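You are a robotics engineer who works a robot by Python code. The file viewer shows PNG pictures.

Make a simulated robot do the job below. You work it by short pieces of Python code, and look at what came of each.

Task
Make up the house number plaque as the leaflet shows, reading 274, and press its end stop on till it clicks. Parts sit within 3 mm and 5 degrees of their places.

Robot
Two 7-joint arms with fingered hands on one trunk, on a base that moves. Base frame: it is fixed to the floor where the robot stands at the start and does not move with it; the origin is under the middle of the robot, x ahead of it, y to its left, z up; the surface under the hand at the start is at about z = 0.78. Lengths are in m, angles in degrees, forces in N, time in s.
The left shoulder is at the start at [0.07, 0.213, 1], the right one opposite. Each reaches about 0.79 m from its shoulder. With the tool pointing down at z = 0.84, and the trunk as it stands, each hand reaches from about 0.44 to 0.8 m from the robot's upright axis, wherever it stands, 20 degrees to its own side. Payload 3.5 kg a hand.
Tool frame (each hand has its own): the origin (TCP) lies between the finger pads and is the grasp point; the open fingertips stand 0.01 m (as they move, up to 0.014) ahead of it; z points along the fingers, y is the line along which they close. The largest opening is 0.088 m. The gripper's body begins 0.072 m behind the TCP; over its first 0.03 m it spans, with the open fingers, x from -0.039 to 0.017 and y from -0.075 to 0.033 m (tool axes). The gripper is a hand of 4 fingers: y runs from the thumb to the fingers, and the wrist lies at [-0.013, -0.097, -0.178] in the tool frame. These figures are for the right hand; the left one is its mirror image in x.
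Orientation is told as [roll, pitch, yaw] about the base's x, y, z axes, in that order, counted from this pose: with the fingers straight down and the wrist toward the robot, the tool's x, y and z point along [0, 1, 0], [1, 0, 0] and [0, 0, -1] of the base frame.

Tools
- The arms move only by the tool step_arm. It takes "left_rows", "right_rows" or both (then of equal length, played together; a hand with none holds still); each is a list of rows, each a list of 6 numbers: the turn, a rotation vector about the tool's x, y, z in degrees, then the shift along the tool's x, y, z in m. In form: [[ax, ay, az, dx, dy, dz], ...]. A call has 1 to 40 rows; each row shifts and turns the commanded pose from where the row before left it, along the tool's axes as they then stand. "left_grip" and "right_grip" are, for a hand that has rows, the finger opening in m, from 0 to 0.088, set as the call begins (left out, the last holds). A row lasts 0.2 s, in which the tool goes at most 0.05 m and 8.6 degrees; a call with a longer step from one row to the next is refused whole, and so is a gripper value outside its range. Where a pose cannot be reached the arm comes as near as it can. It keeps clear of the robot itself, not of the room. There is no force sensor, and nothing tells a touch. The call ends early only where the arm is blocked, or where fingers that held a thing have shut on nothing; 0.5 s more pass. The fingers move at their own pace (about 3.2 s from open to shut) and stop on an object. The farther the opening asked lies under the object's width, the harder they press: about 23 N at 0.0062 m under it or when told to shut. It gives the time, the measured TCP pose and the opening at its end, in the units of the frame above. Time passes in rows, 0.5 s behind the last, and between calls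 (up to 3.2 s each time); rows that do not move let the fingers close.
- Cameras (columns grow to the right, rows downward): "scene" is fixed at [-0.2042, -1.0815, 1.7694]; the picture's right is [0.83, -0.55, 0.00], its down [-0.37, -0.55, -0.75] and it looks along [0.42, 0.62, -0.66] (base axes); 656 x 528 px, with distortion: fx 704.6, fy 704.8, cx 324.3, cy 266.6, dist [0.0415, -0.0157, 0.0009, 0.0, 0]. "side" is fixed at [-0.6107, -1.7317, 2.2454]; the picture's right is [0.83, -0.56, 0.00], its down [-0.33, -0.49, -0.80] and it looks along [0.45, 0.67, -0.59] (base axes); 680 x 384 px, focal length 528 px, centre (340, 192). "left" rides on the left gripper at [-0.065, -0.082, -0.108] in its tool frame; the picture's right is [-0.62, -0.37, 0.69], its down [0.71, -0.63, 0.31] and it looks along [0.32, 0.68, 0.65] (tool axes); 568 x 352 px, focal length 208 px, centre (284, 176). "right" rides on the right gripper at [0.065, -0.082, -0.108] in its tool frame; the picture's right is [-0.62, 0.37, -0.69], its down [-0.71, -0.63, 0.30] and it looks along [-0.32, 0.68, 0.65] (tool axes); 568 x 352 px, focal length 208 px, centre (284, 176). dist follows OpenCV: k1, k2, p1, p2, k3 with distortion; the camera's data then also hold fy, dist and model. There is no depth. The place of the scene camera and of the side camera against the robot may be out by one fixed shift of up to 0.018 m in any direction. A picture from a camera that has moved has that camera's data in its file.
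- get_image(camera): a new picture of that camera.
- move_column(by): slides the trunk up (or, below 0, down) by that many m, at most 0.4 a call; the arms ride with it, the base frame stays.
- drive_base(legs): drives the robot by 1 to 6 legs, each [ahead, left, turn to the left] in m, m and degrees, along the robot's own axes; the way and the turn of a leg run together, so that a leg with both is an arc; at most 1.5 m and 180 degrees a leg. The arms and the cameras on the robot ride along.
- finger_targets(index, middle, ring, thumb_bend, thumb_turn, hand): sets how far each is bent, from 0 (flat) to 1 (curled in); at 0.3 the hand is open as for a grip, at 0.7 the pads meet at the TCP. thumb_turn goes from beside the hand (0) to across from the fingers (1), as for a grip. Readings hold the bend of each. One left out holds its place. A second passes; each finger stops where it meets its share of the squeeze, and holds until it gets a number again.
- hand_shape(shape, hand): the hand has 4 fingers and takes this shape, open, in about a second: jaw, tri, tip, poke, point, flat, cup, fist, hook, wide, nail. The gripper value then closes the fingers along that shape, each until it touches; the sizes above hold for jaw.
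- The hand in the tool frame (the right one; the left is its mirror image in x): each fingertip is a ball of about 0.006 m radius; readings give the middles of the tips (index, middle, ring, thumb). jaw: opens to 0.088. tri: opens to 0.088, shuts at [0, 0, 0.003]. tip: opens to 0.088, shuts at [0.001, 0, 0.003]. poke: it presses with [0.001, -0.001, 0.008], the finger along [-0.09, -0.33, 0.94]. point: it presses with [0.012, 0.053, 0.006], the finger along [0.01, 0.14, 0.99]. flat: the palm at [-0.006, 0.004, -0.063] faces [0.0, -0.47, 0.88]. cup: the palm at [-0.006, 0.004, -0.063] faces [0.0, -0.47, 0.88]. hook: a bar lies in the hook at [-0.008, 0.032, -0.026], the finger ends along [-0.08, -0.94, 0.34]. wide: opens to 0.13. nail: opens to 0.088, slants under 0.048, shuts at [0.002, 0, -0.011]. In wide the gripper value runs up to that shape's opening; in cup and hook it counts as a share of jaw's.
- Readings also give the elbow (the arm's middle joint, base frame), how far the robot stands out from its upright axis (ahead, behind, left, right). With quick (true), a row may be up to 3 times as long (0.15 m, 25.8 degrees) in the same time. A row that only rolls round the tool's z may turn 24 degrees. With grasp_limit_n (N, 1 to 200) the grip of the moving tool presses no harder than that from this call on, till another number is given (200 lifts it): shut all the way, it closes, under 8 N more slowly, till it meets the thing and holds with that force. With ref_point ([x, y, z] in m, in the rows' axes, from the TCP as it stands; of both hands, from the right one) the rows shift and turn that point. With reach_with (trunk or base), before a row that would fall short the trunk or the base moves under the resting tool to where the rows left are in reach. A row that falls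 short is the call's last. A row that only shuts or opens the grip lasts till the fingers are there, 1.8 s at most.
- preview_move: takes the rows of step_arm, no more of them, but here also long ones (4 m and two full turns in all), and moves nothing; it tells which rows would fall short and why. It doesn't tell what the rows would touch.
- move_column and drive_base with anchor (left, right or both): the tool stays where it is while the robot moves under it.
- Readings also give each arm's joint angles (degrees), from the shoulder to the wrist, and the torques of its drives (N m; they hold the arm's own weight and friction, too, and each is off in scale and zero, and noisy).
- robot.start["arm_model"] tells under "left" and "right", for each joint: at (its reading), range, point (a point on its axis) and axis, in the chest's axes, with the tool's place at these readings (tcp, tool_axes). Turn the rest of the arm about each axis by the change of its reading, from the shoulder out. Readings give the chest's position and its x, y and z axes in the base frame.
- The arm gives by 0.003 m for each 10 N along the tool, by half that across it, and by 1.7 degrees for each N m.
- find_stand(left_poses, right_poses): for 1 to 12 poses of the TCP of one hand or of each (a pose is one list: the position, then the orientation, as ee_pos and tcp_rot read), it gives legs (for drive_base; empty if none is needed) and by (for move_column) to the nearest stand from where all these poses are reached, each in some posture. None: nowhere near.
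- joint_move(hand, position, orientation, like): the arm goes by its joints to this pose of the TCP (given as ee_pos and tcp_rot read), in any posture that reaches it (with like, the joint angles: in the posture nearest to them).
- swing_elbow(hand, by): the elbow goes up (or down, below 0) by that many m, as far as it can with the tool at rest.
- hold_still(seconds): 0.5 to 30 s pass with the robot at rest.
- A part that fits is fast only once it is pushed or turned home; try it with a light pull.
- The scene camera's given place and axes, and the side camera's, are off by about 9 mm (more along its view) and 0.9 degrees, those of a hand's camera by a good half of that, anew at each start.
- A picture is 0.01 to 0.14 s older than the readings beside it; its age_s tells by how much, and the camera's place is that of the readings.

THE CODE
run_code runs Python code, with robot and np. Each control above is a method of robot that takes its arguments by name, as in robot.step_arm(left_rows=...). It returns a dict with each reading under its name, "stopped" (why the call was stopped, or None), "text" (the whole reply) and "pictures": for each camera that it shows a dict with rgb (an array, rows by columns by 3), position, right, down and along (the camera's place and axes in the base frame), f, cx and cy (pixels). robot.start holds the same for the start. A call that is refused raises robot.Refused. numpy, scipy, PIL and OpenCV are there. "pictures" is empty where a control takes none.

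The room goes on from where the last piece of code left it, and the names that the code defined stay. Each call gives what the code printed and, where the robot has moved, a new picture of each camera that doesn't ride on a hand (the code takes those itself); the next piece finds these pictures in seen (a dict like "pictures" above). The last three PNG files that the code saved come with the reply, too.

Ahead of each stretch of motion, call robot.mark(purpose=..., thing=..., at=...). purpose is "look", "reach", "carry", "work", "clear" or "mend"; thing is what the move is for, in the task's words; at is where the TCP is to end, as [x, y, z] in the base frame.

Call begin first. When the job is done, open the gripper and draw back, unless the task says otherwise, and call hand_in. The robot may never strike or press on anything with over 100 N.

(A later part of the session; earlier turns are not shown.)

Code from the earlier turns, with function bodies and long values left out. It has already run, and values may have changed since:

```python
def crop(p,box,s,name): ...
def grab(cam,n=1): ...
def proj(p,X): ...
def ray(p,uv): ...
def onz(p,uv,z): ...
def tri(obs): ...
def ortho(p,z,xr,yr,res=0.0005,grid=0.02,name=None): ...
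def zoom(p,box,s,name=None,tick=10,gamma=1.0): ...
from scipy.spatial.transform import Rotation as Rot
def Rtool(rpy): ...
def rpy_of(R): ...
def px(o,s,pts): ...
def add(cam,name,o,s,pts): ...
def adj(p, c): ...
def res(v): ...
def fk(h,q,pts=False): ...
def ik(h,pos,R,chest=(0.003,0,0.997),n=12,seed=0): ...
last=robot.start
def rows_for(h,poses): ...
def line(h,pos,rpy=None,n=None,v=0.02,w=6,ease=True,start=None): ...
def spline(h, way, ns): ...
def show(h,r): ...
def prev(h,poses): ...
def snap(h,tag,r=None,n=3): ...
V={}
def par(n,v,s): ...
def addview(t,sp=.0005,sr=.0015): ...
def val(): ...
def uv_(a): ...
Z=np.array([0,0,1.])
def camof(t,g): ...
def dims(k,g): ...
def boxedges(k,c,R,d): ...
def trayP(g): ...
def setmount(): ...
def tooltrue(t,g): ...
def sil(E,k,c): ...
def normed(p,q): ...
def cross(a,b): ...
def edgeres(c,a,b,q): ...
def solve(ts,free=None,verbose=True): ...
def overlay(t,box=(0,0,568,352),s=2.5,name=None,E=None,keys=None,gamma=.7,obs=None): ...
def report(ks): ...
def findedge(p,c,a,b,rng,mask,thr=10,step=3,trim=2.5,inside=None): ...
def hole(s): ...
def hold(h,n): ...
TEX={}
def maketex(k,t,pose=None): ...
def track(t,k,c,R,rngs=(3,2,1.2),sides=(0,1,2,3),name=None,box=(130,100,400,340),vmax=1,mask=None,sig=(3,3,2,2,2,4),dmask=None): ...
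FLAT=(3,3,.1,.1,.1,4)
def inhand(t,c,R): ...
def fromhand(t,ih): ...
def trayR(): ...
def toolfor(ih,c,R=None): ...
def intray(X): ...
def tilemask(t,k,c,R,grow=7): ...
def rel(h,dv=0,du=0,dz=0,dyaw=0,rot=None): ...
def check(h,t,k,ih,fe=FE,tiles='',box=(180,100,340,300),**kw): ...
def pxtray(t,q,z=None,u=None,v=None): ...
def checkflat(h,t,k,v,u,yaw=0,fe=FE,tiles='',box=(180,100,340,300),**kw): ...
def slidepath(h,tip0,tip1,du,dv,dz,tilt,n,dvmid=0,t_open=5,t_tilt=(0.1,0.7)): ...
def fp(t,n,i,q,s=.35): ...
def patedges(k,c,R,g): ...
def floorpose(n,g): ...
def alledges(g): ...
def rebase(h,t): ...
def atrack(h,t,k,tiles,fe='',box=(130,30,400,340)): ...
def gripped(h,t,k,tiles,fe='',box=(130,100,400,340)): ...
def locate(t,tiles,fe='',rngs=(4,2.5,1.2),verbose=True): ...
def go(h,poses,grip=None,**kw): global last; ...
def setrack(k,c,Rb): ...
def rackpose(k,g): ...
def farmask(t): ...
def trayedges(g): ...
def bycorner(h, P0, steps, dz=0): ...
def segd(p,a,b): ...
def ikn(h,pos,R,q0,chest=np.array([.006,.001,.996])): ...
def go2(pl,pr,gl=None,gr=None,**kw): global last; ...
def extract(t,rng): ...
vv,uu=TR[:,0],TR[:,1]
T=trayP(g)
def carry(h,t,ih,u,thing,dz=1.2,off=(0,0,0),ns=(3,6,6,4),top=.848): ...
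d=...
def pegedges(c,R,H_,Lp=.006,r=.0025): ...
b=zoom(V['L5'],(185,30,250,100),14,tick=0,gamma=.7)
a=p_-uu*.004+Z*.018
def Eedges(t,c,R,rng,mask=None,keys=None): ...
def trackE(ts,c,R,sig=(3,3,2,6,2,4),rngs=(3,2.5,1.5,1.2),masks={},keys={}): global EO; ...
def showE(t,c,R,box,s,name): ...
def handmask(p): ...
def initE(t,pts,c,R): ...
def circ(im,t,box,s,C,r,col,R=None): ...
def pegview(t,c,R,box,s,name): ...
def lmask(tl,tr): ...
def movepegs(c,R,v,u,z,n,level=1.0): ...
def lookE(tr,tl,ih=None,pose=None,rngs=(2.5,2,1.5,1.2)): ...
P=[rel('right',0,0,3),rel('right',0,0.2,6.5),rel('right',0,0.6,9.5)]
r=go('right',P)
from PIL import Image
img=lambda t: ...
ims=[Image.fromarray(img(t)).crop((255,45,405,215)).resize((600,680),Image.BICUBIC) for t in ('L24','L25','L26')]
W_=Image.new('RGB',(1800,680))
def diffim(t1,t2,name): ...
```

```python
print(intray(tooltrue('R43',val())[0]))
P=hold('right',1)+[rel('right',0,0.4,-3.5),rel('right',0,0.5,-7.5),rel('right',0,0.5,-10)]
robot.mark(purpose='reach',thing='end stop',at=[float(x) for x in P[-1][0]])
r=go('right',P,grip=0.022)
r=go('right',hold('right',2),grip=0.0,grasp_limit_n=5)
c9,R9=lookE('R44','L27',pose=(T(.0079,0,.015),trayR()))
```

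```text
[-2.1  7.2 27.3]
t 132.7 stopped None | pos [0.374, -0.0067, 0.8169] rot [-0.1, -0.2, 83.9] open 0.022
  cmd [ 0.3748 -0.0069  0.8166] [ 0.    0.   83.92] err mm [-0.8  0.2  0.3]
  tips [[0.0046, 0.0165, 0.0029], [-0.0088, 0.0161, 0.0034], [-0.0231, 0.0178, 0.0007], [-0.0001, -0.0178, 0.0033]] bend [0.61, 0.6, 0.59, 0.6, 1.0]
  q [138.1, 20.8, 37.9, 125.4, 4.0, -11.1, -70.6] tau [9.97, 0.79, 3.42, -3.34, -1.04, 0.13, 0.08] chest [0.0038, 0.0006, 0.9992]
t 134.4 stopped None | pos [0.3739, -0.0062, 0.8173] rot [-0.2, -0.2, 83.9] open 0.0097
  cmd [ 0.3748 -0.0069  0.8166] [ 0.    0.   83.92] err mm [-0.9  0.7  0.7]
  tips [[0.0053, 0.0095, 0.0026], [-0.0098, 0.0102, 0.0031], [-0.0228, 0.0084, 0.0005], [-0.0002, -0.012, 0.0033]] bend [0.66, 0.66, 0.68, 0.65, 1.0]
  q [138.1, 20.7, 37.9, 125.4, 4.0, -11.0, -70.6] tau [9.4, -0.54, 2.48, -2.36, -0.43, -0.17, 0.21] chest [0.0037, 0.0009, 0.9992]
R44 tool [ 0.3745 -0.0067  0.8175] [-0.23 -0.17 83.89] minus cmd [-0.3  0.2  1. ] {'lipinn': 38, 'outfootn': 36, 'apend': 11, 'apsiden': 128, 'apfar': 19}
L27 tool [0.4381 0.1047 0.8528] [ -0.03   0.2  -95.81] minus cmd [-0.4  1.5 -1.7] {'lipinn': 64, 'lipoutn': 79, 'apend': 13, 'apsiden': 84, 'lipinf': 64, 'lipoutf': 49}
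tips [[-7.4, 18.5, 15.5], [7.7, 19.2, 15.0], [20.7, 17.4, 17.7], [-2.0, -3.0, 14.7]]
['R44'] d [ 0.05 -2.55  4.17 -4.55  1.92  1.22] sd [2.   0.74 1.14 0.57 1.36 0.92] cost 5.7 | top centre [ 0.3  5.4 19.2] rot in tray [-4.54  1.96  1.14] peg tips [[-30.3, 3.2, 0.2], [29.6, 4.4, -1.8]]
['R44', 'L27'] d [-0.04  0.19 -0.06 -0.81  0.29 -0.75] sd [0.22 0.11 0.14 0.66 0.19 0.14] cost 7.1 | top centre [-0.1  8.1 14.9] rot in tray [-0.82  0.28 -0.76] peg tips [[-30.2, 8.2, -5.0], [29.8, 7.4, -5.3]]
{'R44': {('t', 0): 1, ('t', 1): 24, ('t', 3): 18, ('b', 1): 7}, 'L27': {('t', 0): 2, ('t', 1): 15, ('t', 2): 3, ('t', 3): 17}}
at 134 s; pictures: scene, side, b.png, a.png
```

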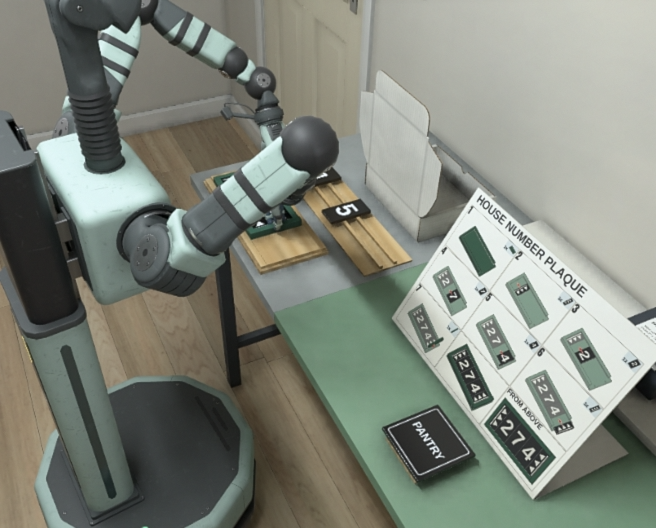

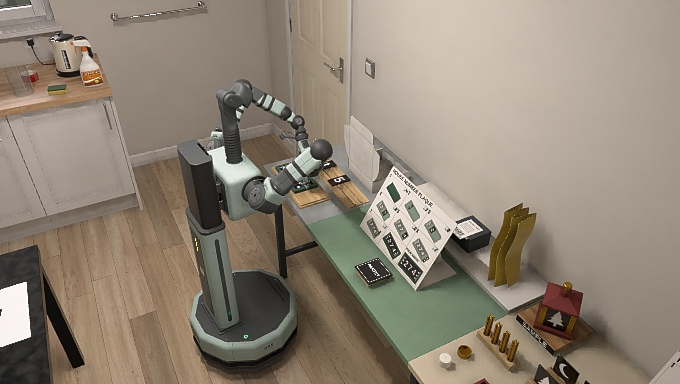

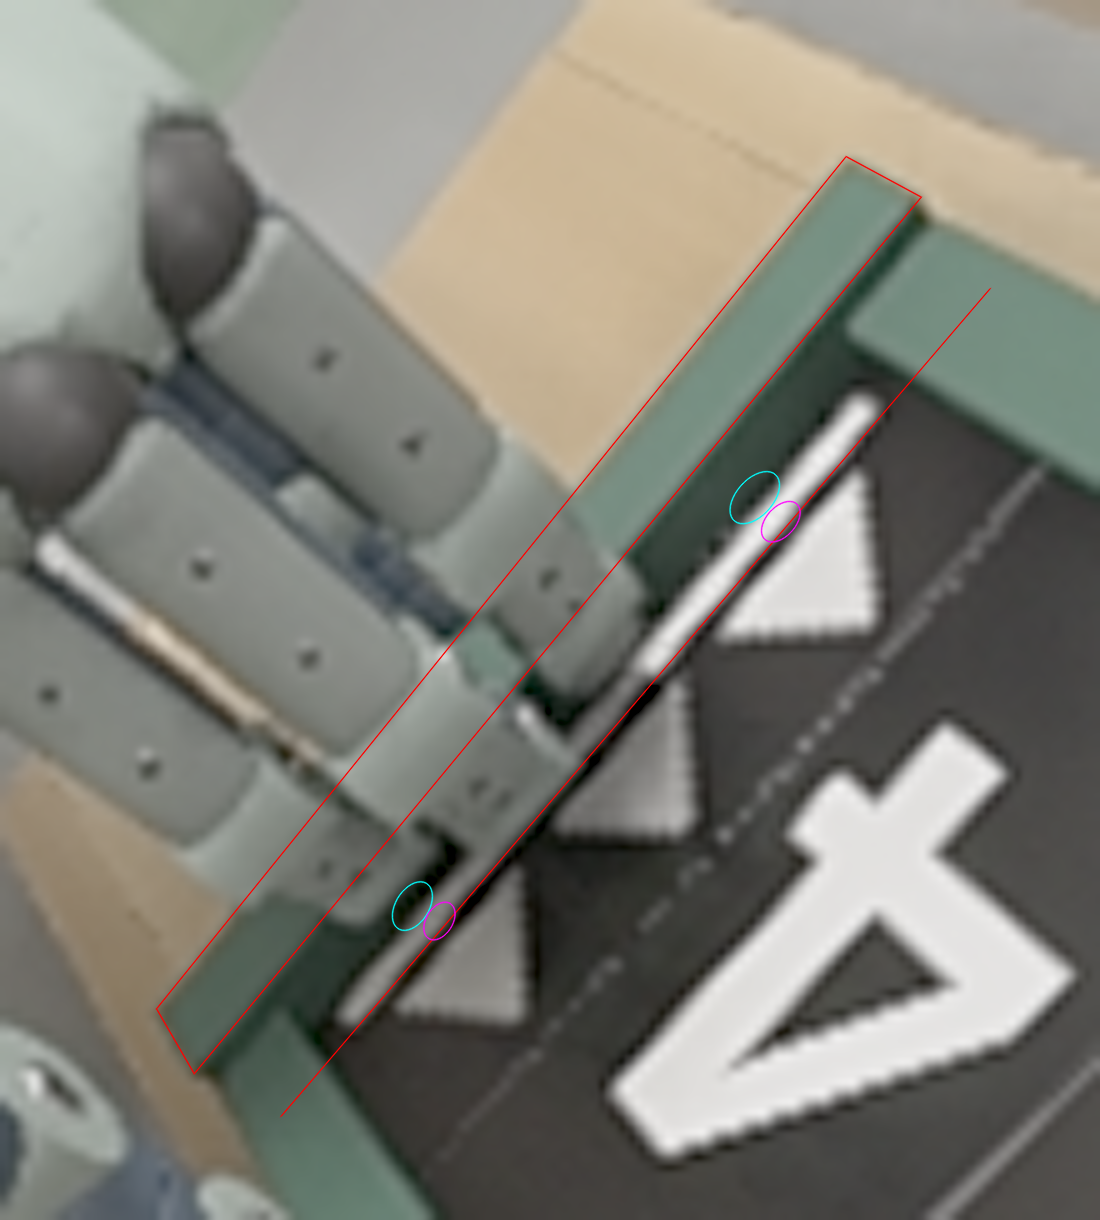

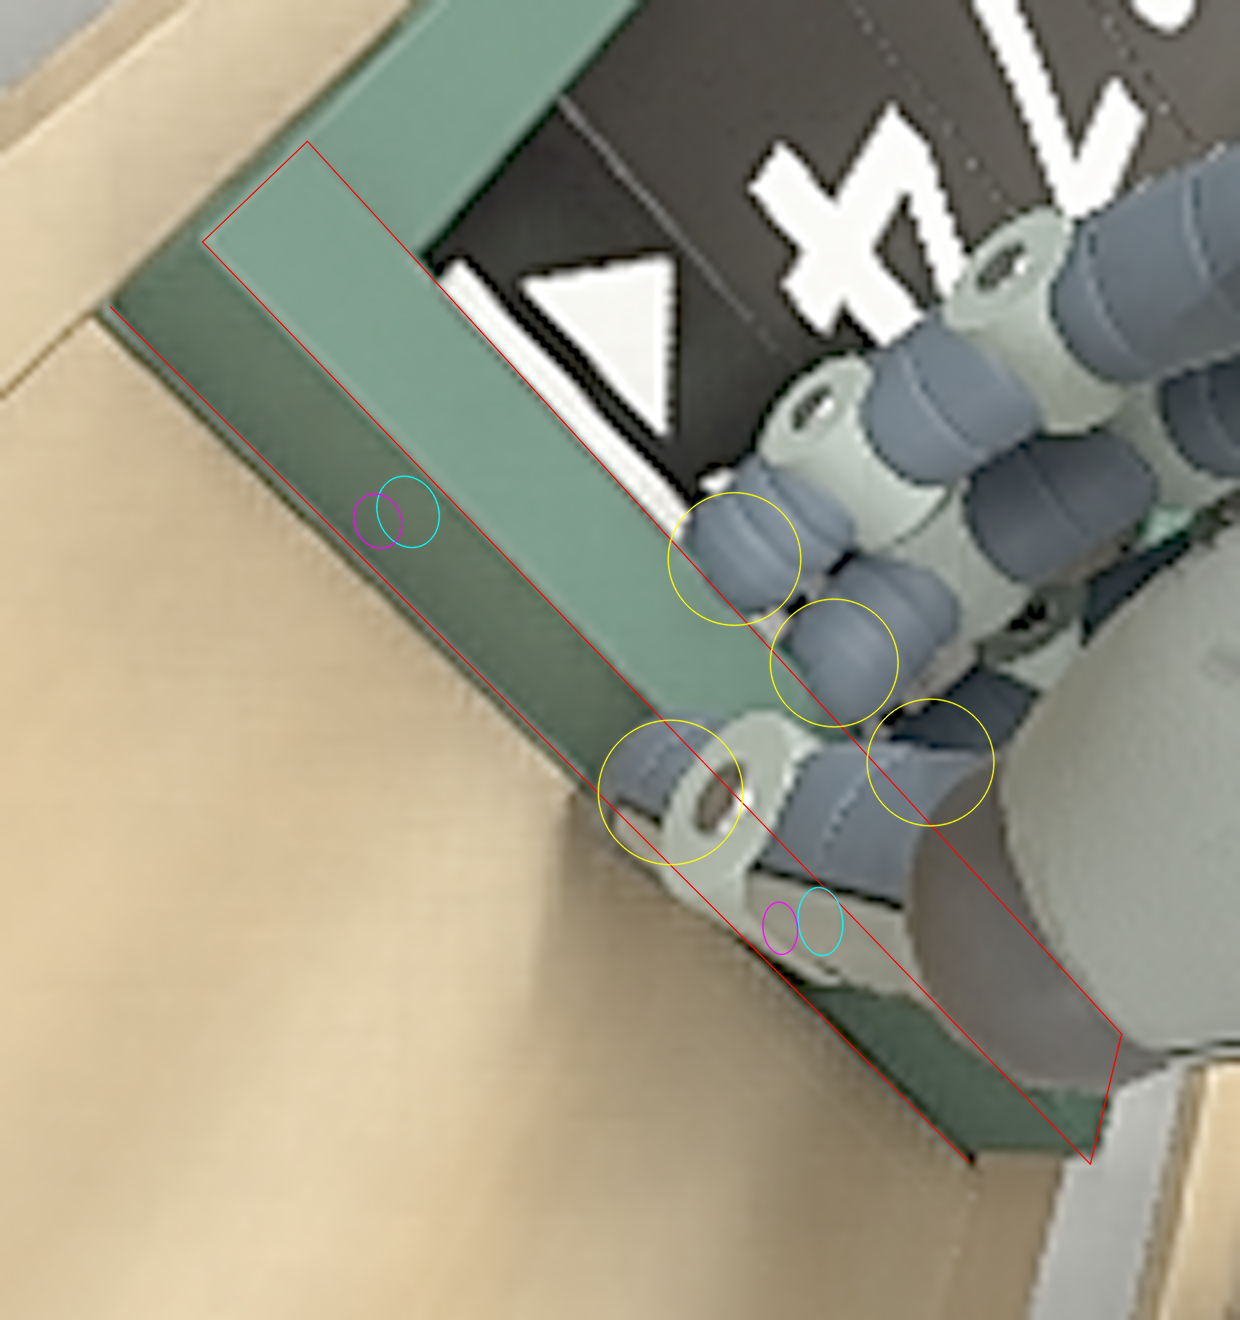

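```python
tau0=np.array(last['right_joint torques'])
P=[rel('right',0,0,k*1.1) for k in (1,2,3)]
robot.mark(purpose='work',thing='end stop',at=[float(x) for x in P[-1][0]])
try:
    r=go('right',P)
except RuntimeError as e: print('stopped',e); r=last
print('dtau',np.array(r['right_joint torques'])-tau0)
c10,R10=lookE('R45','L28',pose=(c9+Z*.0005,R9))
diffim('L27','L28','c.png')
```

```text
t 135.5 stopped None | pos [0.3737, -0.0058, 0.8218] rot [-0.3, -0.3, 83.7] open 0.0084
  cmd [ 0.3748 -0.0069  0.8199] [ 0.    0.   83.92] err mm [-1.1  1.1  1.9]
  tips [[0.0053, 0.0067, 0.0022], [-0.0096, 0.0088, 0.003], [-0.0223, 0.0069, 0.0006], [-0.0008, -0.0062, 0.0007]] bend [0.7, 0.68, 0.7, 0.66, 1.0]
  q [138.8, 20.9, 38.1, 125.5, 4.1, -11.5, -70.1] tau [9.49, 0.03, 3.17, -2.44, -0.61, -0.08, 0.18] chest [0.0035, 0.0005, 0.9993]
dtau [ 0.09  0.57  0.69 -0.08 -0.18  0.09 -0.03]
R45 tool [ 0.3739 -0.0074  0.8225] [-0.12 -0.86 83.9 ] minus cmd [-0.9 -0.5  2.6] {'lipinn': 37, 'outfootn': 36, 'apend': 17, 'endin': 20, 'endout': 21, 'apsiden': 128, 'apfar': 20}
L28 tool [0.438  0.1044 0.853 ] [ -0.     0.2  -95.81] minus cmd [-0.5  1.3 -1.4] {'lipinn': 45, 'lipoutn': 78, 'apend': 13, 'apsiden': 84, 'lipinf': 60, 'lipoutf': 49}
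tips [[-8.0, 15.0, 20.9], [6.9, 17.1, 20.2], [19.6, 15.2, 22.6], [-1.9, 2.1, 22.2]]
['R45'] d [-0.28 -2.35  3.57 -3.49  2.19  2.34] sd [1.7  0.46 0.89 0.61 0.86 0.63] cost 7.6 | top centre [-0.1  5.7 19. ] rot in tray [-4.25  2.58  1.49] peg tips [[-30.9, 3.4, 0.4], [29.0, 5.0, -2.3]]
['R45', 'L28'] d [ 0.18  0.19 -0.4   0.47  0.03  0.03] sd [0.21 0.12 0.13 0.63 0.18 0.15] cost 9.3 | top centre [ 0.1  8.3 15. ] rot in tray [-0.34  0.31 -0.73] peg tips [[-30.0, 8.6, -4.9], [30.0, 7.8, -5.2]]
{'R45': {('t', 1): 25, ('t', 3): 16, ('b', 1): 16}, 'L28': {('t', 0): 2, ('t', 1): 15, ('t', 2): 3, ('t', 3): 18}}
at 135 s; pictures: scene, side, b.png, a.png, c.png
```

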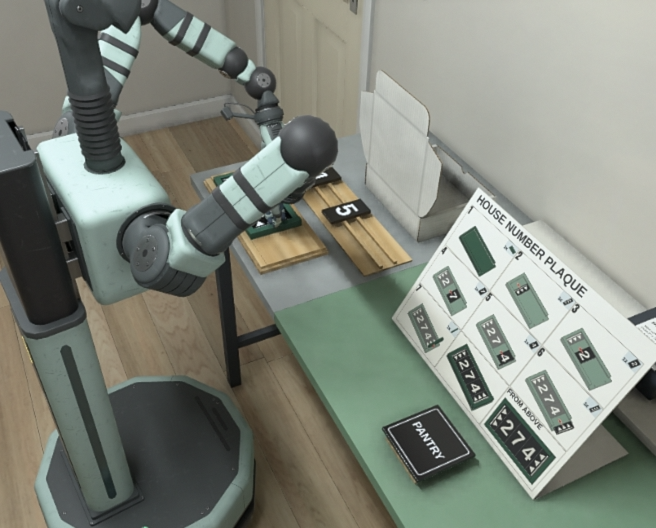

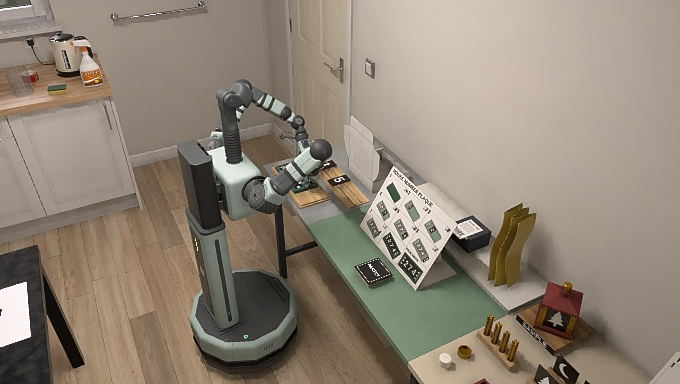

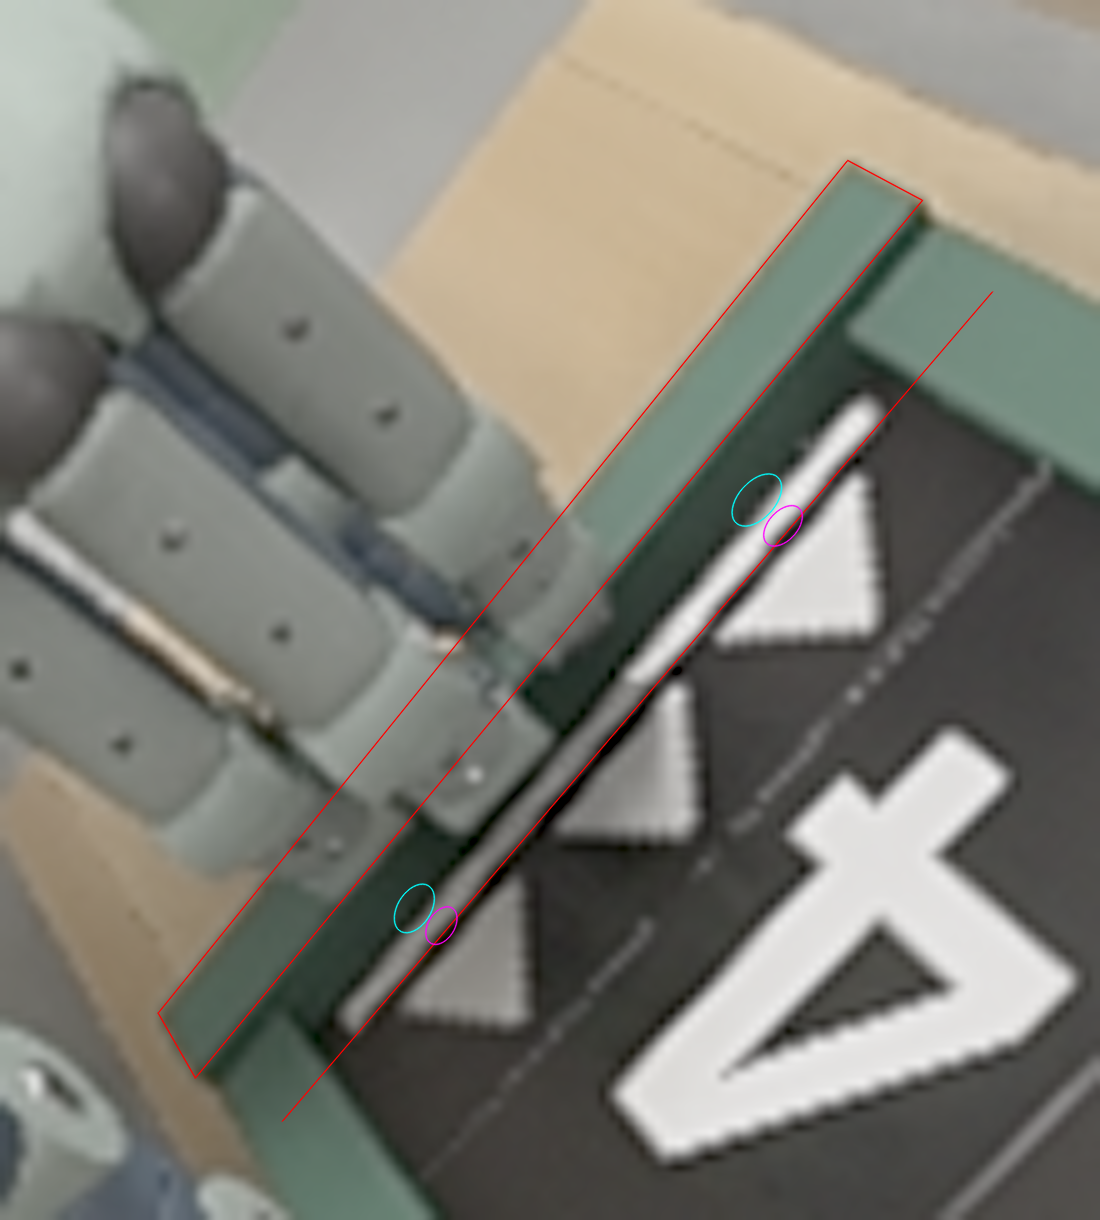

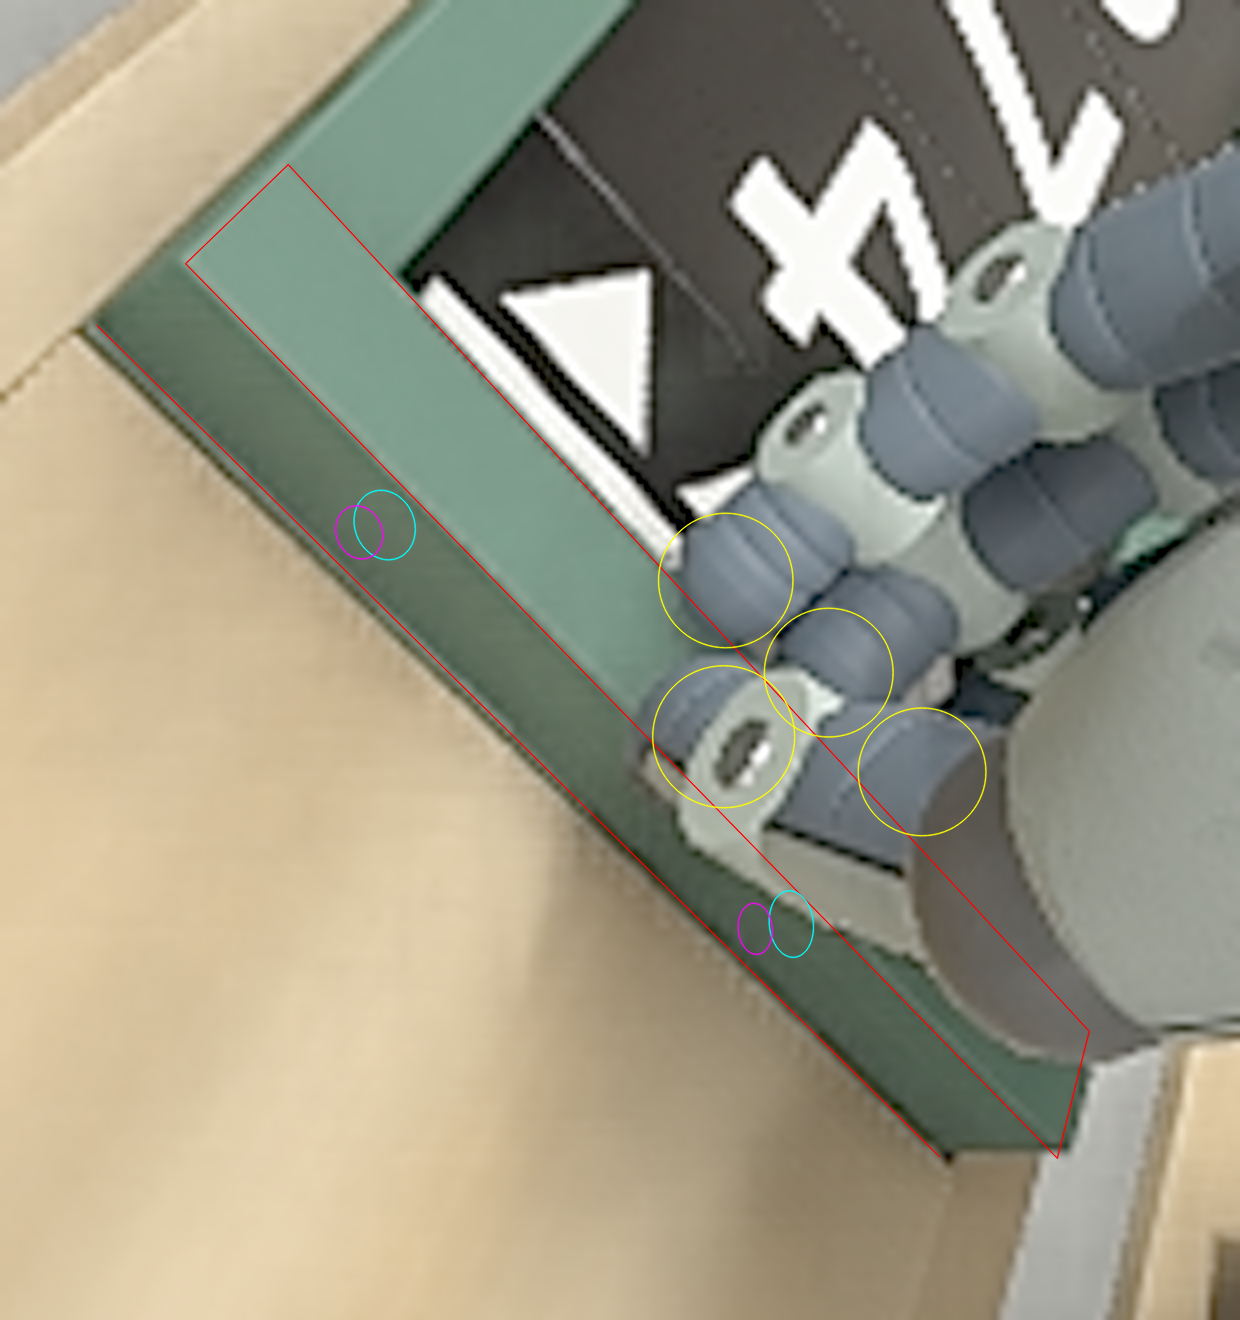

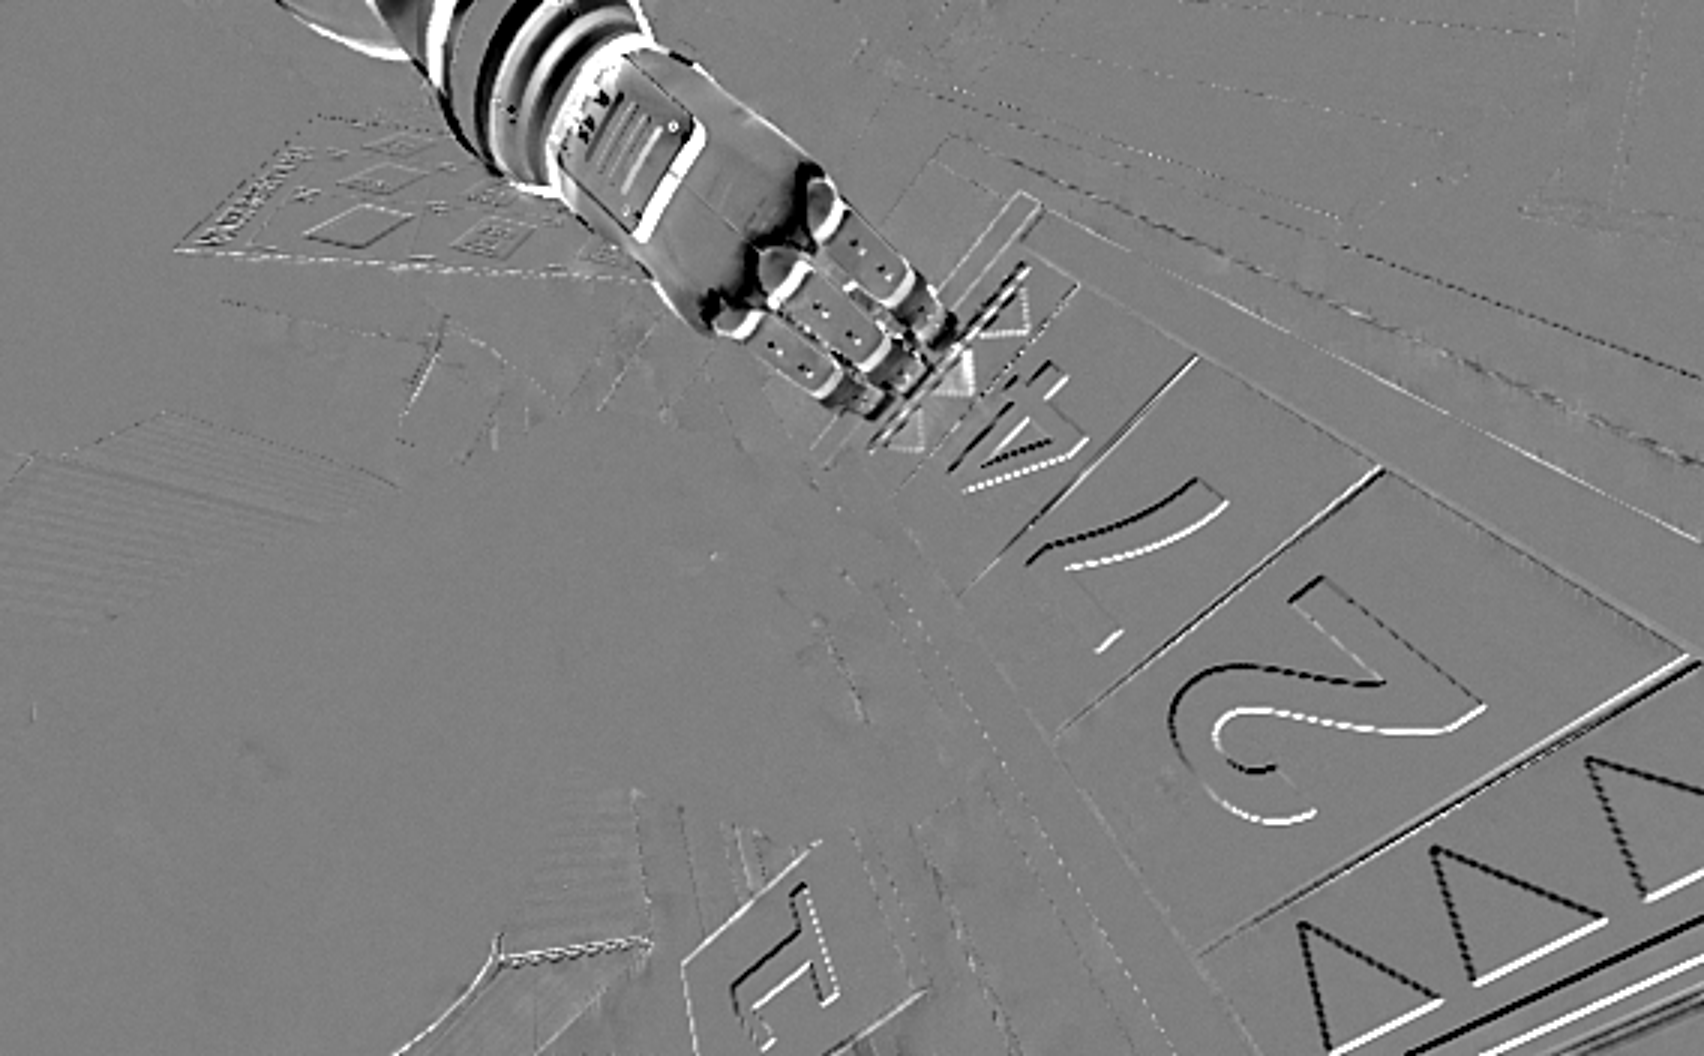

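```python
am=robot.start['arm_model']['right']
def jac(q):
    Rr=np.eye(3); t=np.zeros(3); A=[];Pp=[]
    for a,p,q0,qi in zip(am['axis'],am['point'],am['at'],q):
        a=np.array(a);p=np.array(p); A.append(Rr@a); Pp.append(Rr@p+t)
        Q=Rot.from_rotvec(a*np.radians(qi-q0)).as_matrix(); t=t+Rr@(p-Q@p); Rr=Rr@Q
    tcp=Rr@np.array(am['tcp'])+t
    return np.array([np.cross(a,tcp-p) for a,p in zip(A,Pp)]),tcp
def force(q,tau,tau0):
    J,_=jac(q); w=1/np.array([.4,.5,.3,.3,.08,.1,.08]); d=np.array(tau)-np.array(tau0)
    F=np.linalg.lstsq(J*w[:,None],-d*w,rcond=None)[0]
    return np.round([F@vv,F@uu,F[2]],1), np.round(np.sqrt(np.diag(np.linalg.inv((J*w[:,None]).T@(J*w[:,None])))),1)
free=np.mean([[9.89,0.43,3.63,-2.88,-1.02,0.06,0.12],[10.19,0.67,3.59,-2.96,-0.96,0.15,0.19],[9.97,0.79,3.42,-3.34,-1.04,0.13,0.08],[10.18,-0.36,3.73,-2.95,-0.9,0.17,0.16]],0)
q_=[138.1,20.7,37.9,125.4,4.0,-11.0,-70.6]
print('force on the hand (v,u,z)')
print('press',force(q_,[6.09,-1.5,0.23,-2.35,1.23,0.13,-0.09],free))
print('pinch',force(q_,[9.4,-0.54,2.48,-2.36,-0.43,-0.17,0.21],free))
print('pull ',force(q_,[9.49,0.03,3.17,-2.44,-0.61,-0.08,0.18],free))
print([k for k in TEX])
for t in ('L21','L28'):
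  for k,u,flip in (('A',.0327,0),('A',.0327,1),('4',.073,0)):
    try:
        Rk=trayR()@Rot.from_euler('z',180*flip,degrees=True).as_matrix()
        c_,R_=track(t,k,T(u,0,.008),Rk,sig=FLAT,sides=()); print('   ',k,flip,intray(c_))
    except Exception as e: print(k,e)
```

```text
force on the hand (v,u,z)
press (array([-2.5,  0.8, 13.6]), array([0.4, 0.8, 1.1]))
pinch (array([0.7, 1.5, 2.3]), array([0.4, 0.8, 1.1]))
pull  (array([0.6, 1. , 1.5]), array([0.4, 0.8, 1.1]))
['B', '7', '2', '4', 'A']
L21 A centre [0.3801 0.0187 0.8075] euler [-0.    0.   -1.83] d [ 0.99  2.12 -0.   -0.    0.    4.18 -0.12] sd [0.49 0.39 0.1  0.1  0.1  0.84] med 0.41 19
    A 0 [ 0.8 34.9  8. ]
L21 A centre [0.3792 0.0159 0.8075] euler [ -0.01  -0.   173.87] d [ 0.07 -0.69 -0.01 -0.01 -0.   -0.12 -0.12] sd [0.09 0.14 0.1  0.1  0.1  0.23] med 0.15 124
    A 1 [ 0.1 32.   8. ]
L21 4 centre [0.3833 0.0564 0.8075] euler [ 0.   -0.   -6.17] d [-0.02 -0.28  0.    0.   -0.   -0.16 -0.  ] sd [0.07 0.11 0.1  0.1  0.1  0.3 ] med 0.19 125
    4 0 [ 0.  72.7  8. ]
L28 A centre [0.3796 0.014  0.8075] euler [ 0.   -0.   -8.22] d [ 0.48 -2.65  0.    0.   -0.   -2.21 -0.01] sd [0.44 0.49 0.1  0.1  0.1  1.21] med 0.28 18
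    A 0 [ 0.8 30.1  8. ]
L28 A centre [0.379  0.0162 0.8075] euler [ -0.01  -0.   173.74] d [-0.08 -0.37 -0.01 -0.01 -0.   -0.25 -0.1 ] sd [0.1  0.14 0.1  0.1  0.1  0.22] med 0.19 144
    A 1 [-0.  32.3  8. ]
L28 4 centre [0.3832 0.0568 0.8075] euler [-0.01 -0.01 -6.39] d [-0.12  0.08  0.   -0.01 -0.01 -0.38 -0.01] sd [0.07 0.11 0.1  0.1  0.1  0.3 ] med 0.19 125
    4 0 [-0.1 73.1  8. ]
at 135 s; pictures: none, as the robot has not moved
```

```python
P=[rel('right',0.5,-0.2,5),rel('right',1.8,-0.5,9),rel('right',3,-0.7,11)]
robot.mark(purpose='mend',thing='end stop',at=[float(x) for x in P[-1][0]])
r=go('right',P,grip=0.03)
r=robot.hand_shape(shape='nail',hand='right'); show('right',r); last=r
print(r['text'][-900:])
```

```text
t 136.6 stopped None | pos [0.3786, -0.009, 0.831] rot [-0.2, -0.3, 83.7] open 0.0277
  cmd [ 0.3777 -0.0079  0.8309] [ 0.    0.   83.92] err mm [ 0.9 -1.1  0.1]
  tips [[0.0043, 0.0214, 0.0043], [-0.0098, 0.0219, 0.003], [-0.0233, 0.021, 0.0006], [-0.0002, -0.022, 0.0028]] bend [0.56, 0.57, 0.57, 0.57, 1.0]
  q [140.2, 21.4, 38.4, 124.9, 4.4, -13.5, -69.4] tau [10.4, 0.68, 3.68, -2.63, -0.96, 0.02, 0.21] chest [0.0038, 0.0006, 0.9992]
t 137.5 stopped None | pos [0.3783, -0.0091, 0.8313] rot [-0.2, -0.3, 83.7] open 0.0782
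  cmd [ 0.3777 -0.0079  0.8309] [ 0.    0.   83.92] err mm [ 0.6 -1.2  0.4]
  tips [[0.0001, 0.0491, 0.0021], [-0.0062, -0.0033, -0.0362], [-0.0208, -0.0058, -0.0435], [-0.0002, -0.0492, 0.0013]] bend [0.31, 0.91, 0.93, 0.33, 0.98]
  q [140.3, 21.5, 38.4, 125.0, 4.4, -13.5, -69.4] tau [9.8, 0.13, 3.59, -3.23, -1.02, 0.12, 0.1] chest [0.0037, 0.0006, 0.9992]
 [-0.0009, -0.0269, 0.0033]]
left_joint angles: [143.8, 23.6, 19.6, 108.7, -8.8, -41.4, -86.5]
left_joint torques: [12.6, -1.52, 3.24, -3.24, -0.8, 0.04, 0.06]
left_elbow: [0.2539, 0.3233, 1.2045]
right_ee_pos: [0.3783, -0.0091, 0.8313]
right_tcp_rot: [-0.2, -0.3, 83.7]
right_opening: 0.0782
right_shape: nail
right_bend: [0.31, 0.91, 0.93, 0.33, 0.98]
right_fingertips: [[0.0001, 0.0491, 0.0021], [-0.0062, -0.0033, -0.0362], [-0.0208, -0.0058, -0.0435], [-0.0002, -0.0492, 0.0013]]
right_joint angles: [140.3, 21.5, 38.4, 125.0, 4.4, -13.5, -69.4]
right_joint torques: [9.8, 0.13, 3.59, -3.23, -1.02, 0.12, 0.1]
right_elbow: [0.2667, -0.303, 1.2005]
trunk travel left (down, up): [-0.562, 0.278]
robot x, y, heading: [0.0017, -0.0003, 0.2]
stands out: [0.506, 0.265, 0.392, 0.375]
chest position: [0.0037, 0.0006, 0.9992]
chest axes: [[1.0, 0.0, -0.003], [0.0, 1.0, -0.0003], [0.003, 0.0003, 1.0]]
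at 138 s; pictures: scene, side
```

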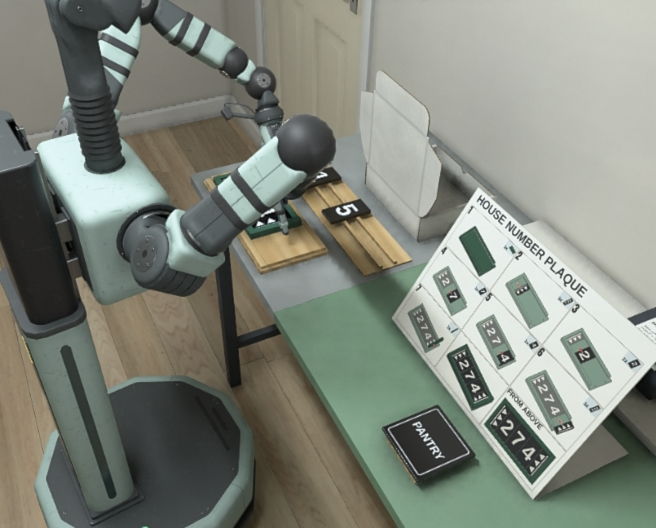

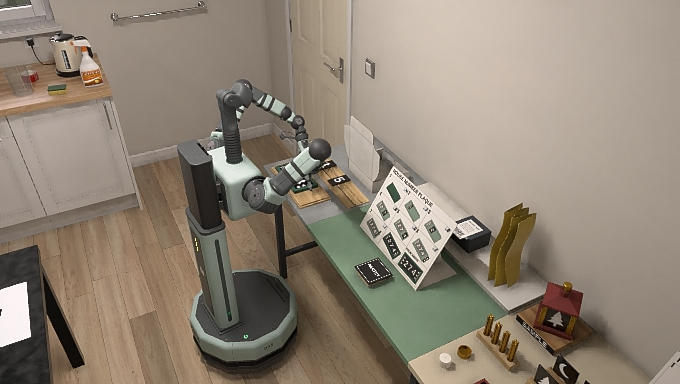

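```python
P=[rel('right',-.1*k,.13*k,-1.1*k) for k in range(1,11)]
robot.mark(purpose='reach',thing='end stop',at=[float(x) for x in P[-1][0]])
r=go('right',P,grip=0.022)
c11,R11=lookE('R46','L29',pose=(c10,R10))
```

```text
t 140.0 stopped None | pos [0.3771, -0.0074, 0.8201] rot [-0.2, -0.3, 83.7] open 0.0238
  cmd [ 0.3769 -0.0065  0.8199] [ 0.    0.   83.92] err mm [ 0.2 -0.9  0.2]
  tips [[0.002, 0.0171, -0.0101], [-0.008, -0.0029, -0.0398], [-0.0211, -0.0059, -0.0474], [0.0025, -0.0203, -0.0113]] bend [0.71, 0.93, 0.95, 0.5, 1.0]
  q [138.5, 20.8, 37.8, 125.1, 3.9, -11.6, -70.4] tau [10.08, 0.78, 3.86, -2.94, -1.0, 0.11, 0.13] chest [0.0037, 0.0005, 0.9992]
R46 tool [ 0.3761 -0.0075  0.8198] [-0.13 -0.13 83.84] minus cmd [-0.8 -1.  -0. ] {'lipinn': 37, 'outfootn': 36, 'apend': 15, 'endin': 20, 'endout': 26, 'apsiden': 128, 'apfar': 19}
L29 tool [0.4381 0.1044 0.8529] [ -0.02   0.22 -95.79] minus cmd [-0.4  1.2 -1.6] {'lipinn': 45, 'lipoutn': 78, 'apend': 14, 'apsiden': 85, 'lipinf': 60, 'lipoutf': 49}
tips [[-2.4, 25.5, 30.5], [7.5, 5.4, 60.2], [20.5, 2.4, 67.8], [-3.0, -11.9, 31.6]]
['R46'] d [ 0.03 -3.57  5.18 -3.84  1.41  1.84] sd [2.   0.7  0.96 0.58 1.39 1.01] cost 6.7 | top centre [ 0.5  4.7 20.2] rot in tray [-4.15  1.8   1.05] peg tips [[-30.1, 2.7, 1.2], [29.9, 3.8, -0.7]]
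['R46', 'L29'] d [-0.15  0.19  0.2   0.54 -0.41  0.51] sd [0.21 0.13 0.15 0.51 0.22 0.2 ] cost 1.5 | top centre [-0.1  8.5 15.2] rot in tray [ 0.19 -0.09 -0.21] peg tips [[-30.0, 8.6, -4.9], [30.0, 8.4, -4.8]]
{'R46': {('t', 1): 28, ('t', 3): 31, ('b', 1): 18}, 'L29': {('t', 0): 2, ('t', 1): 14, ('t', 2): 3, ('t', 3): 17}}
at 140 s; pictures: scene, side, b.png, a.png
```

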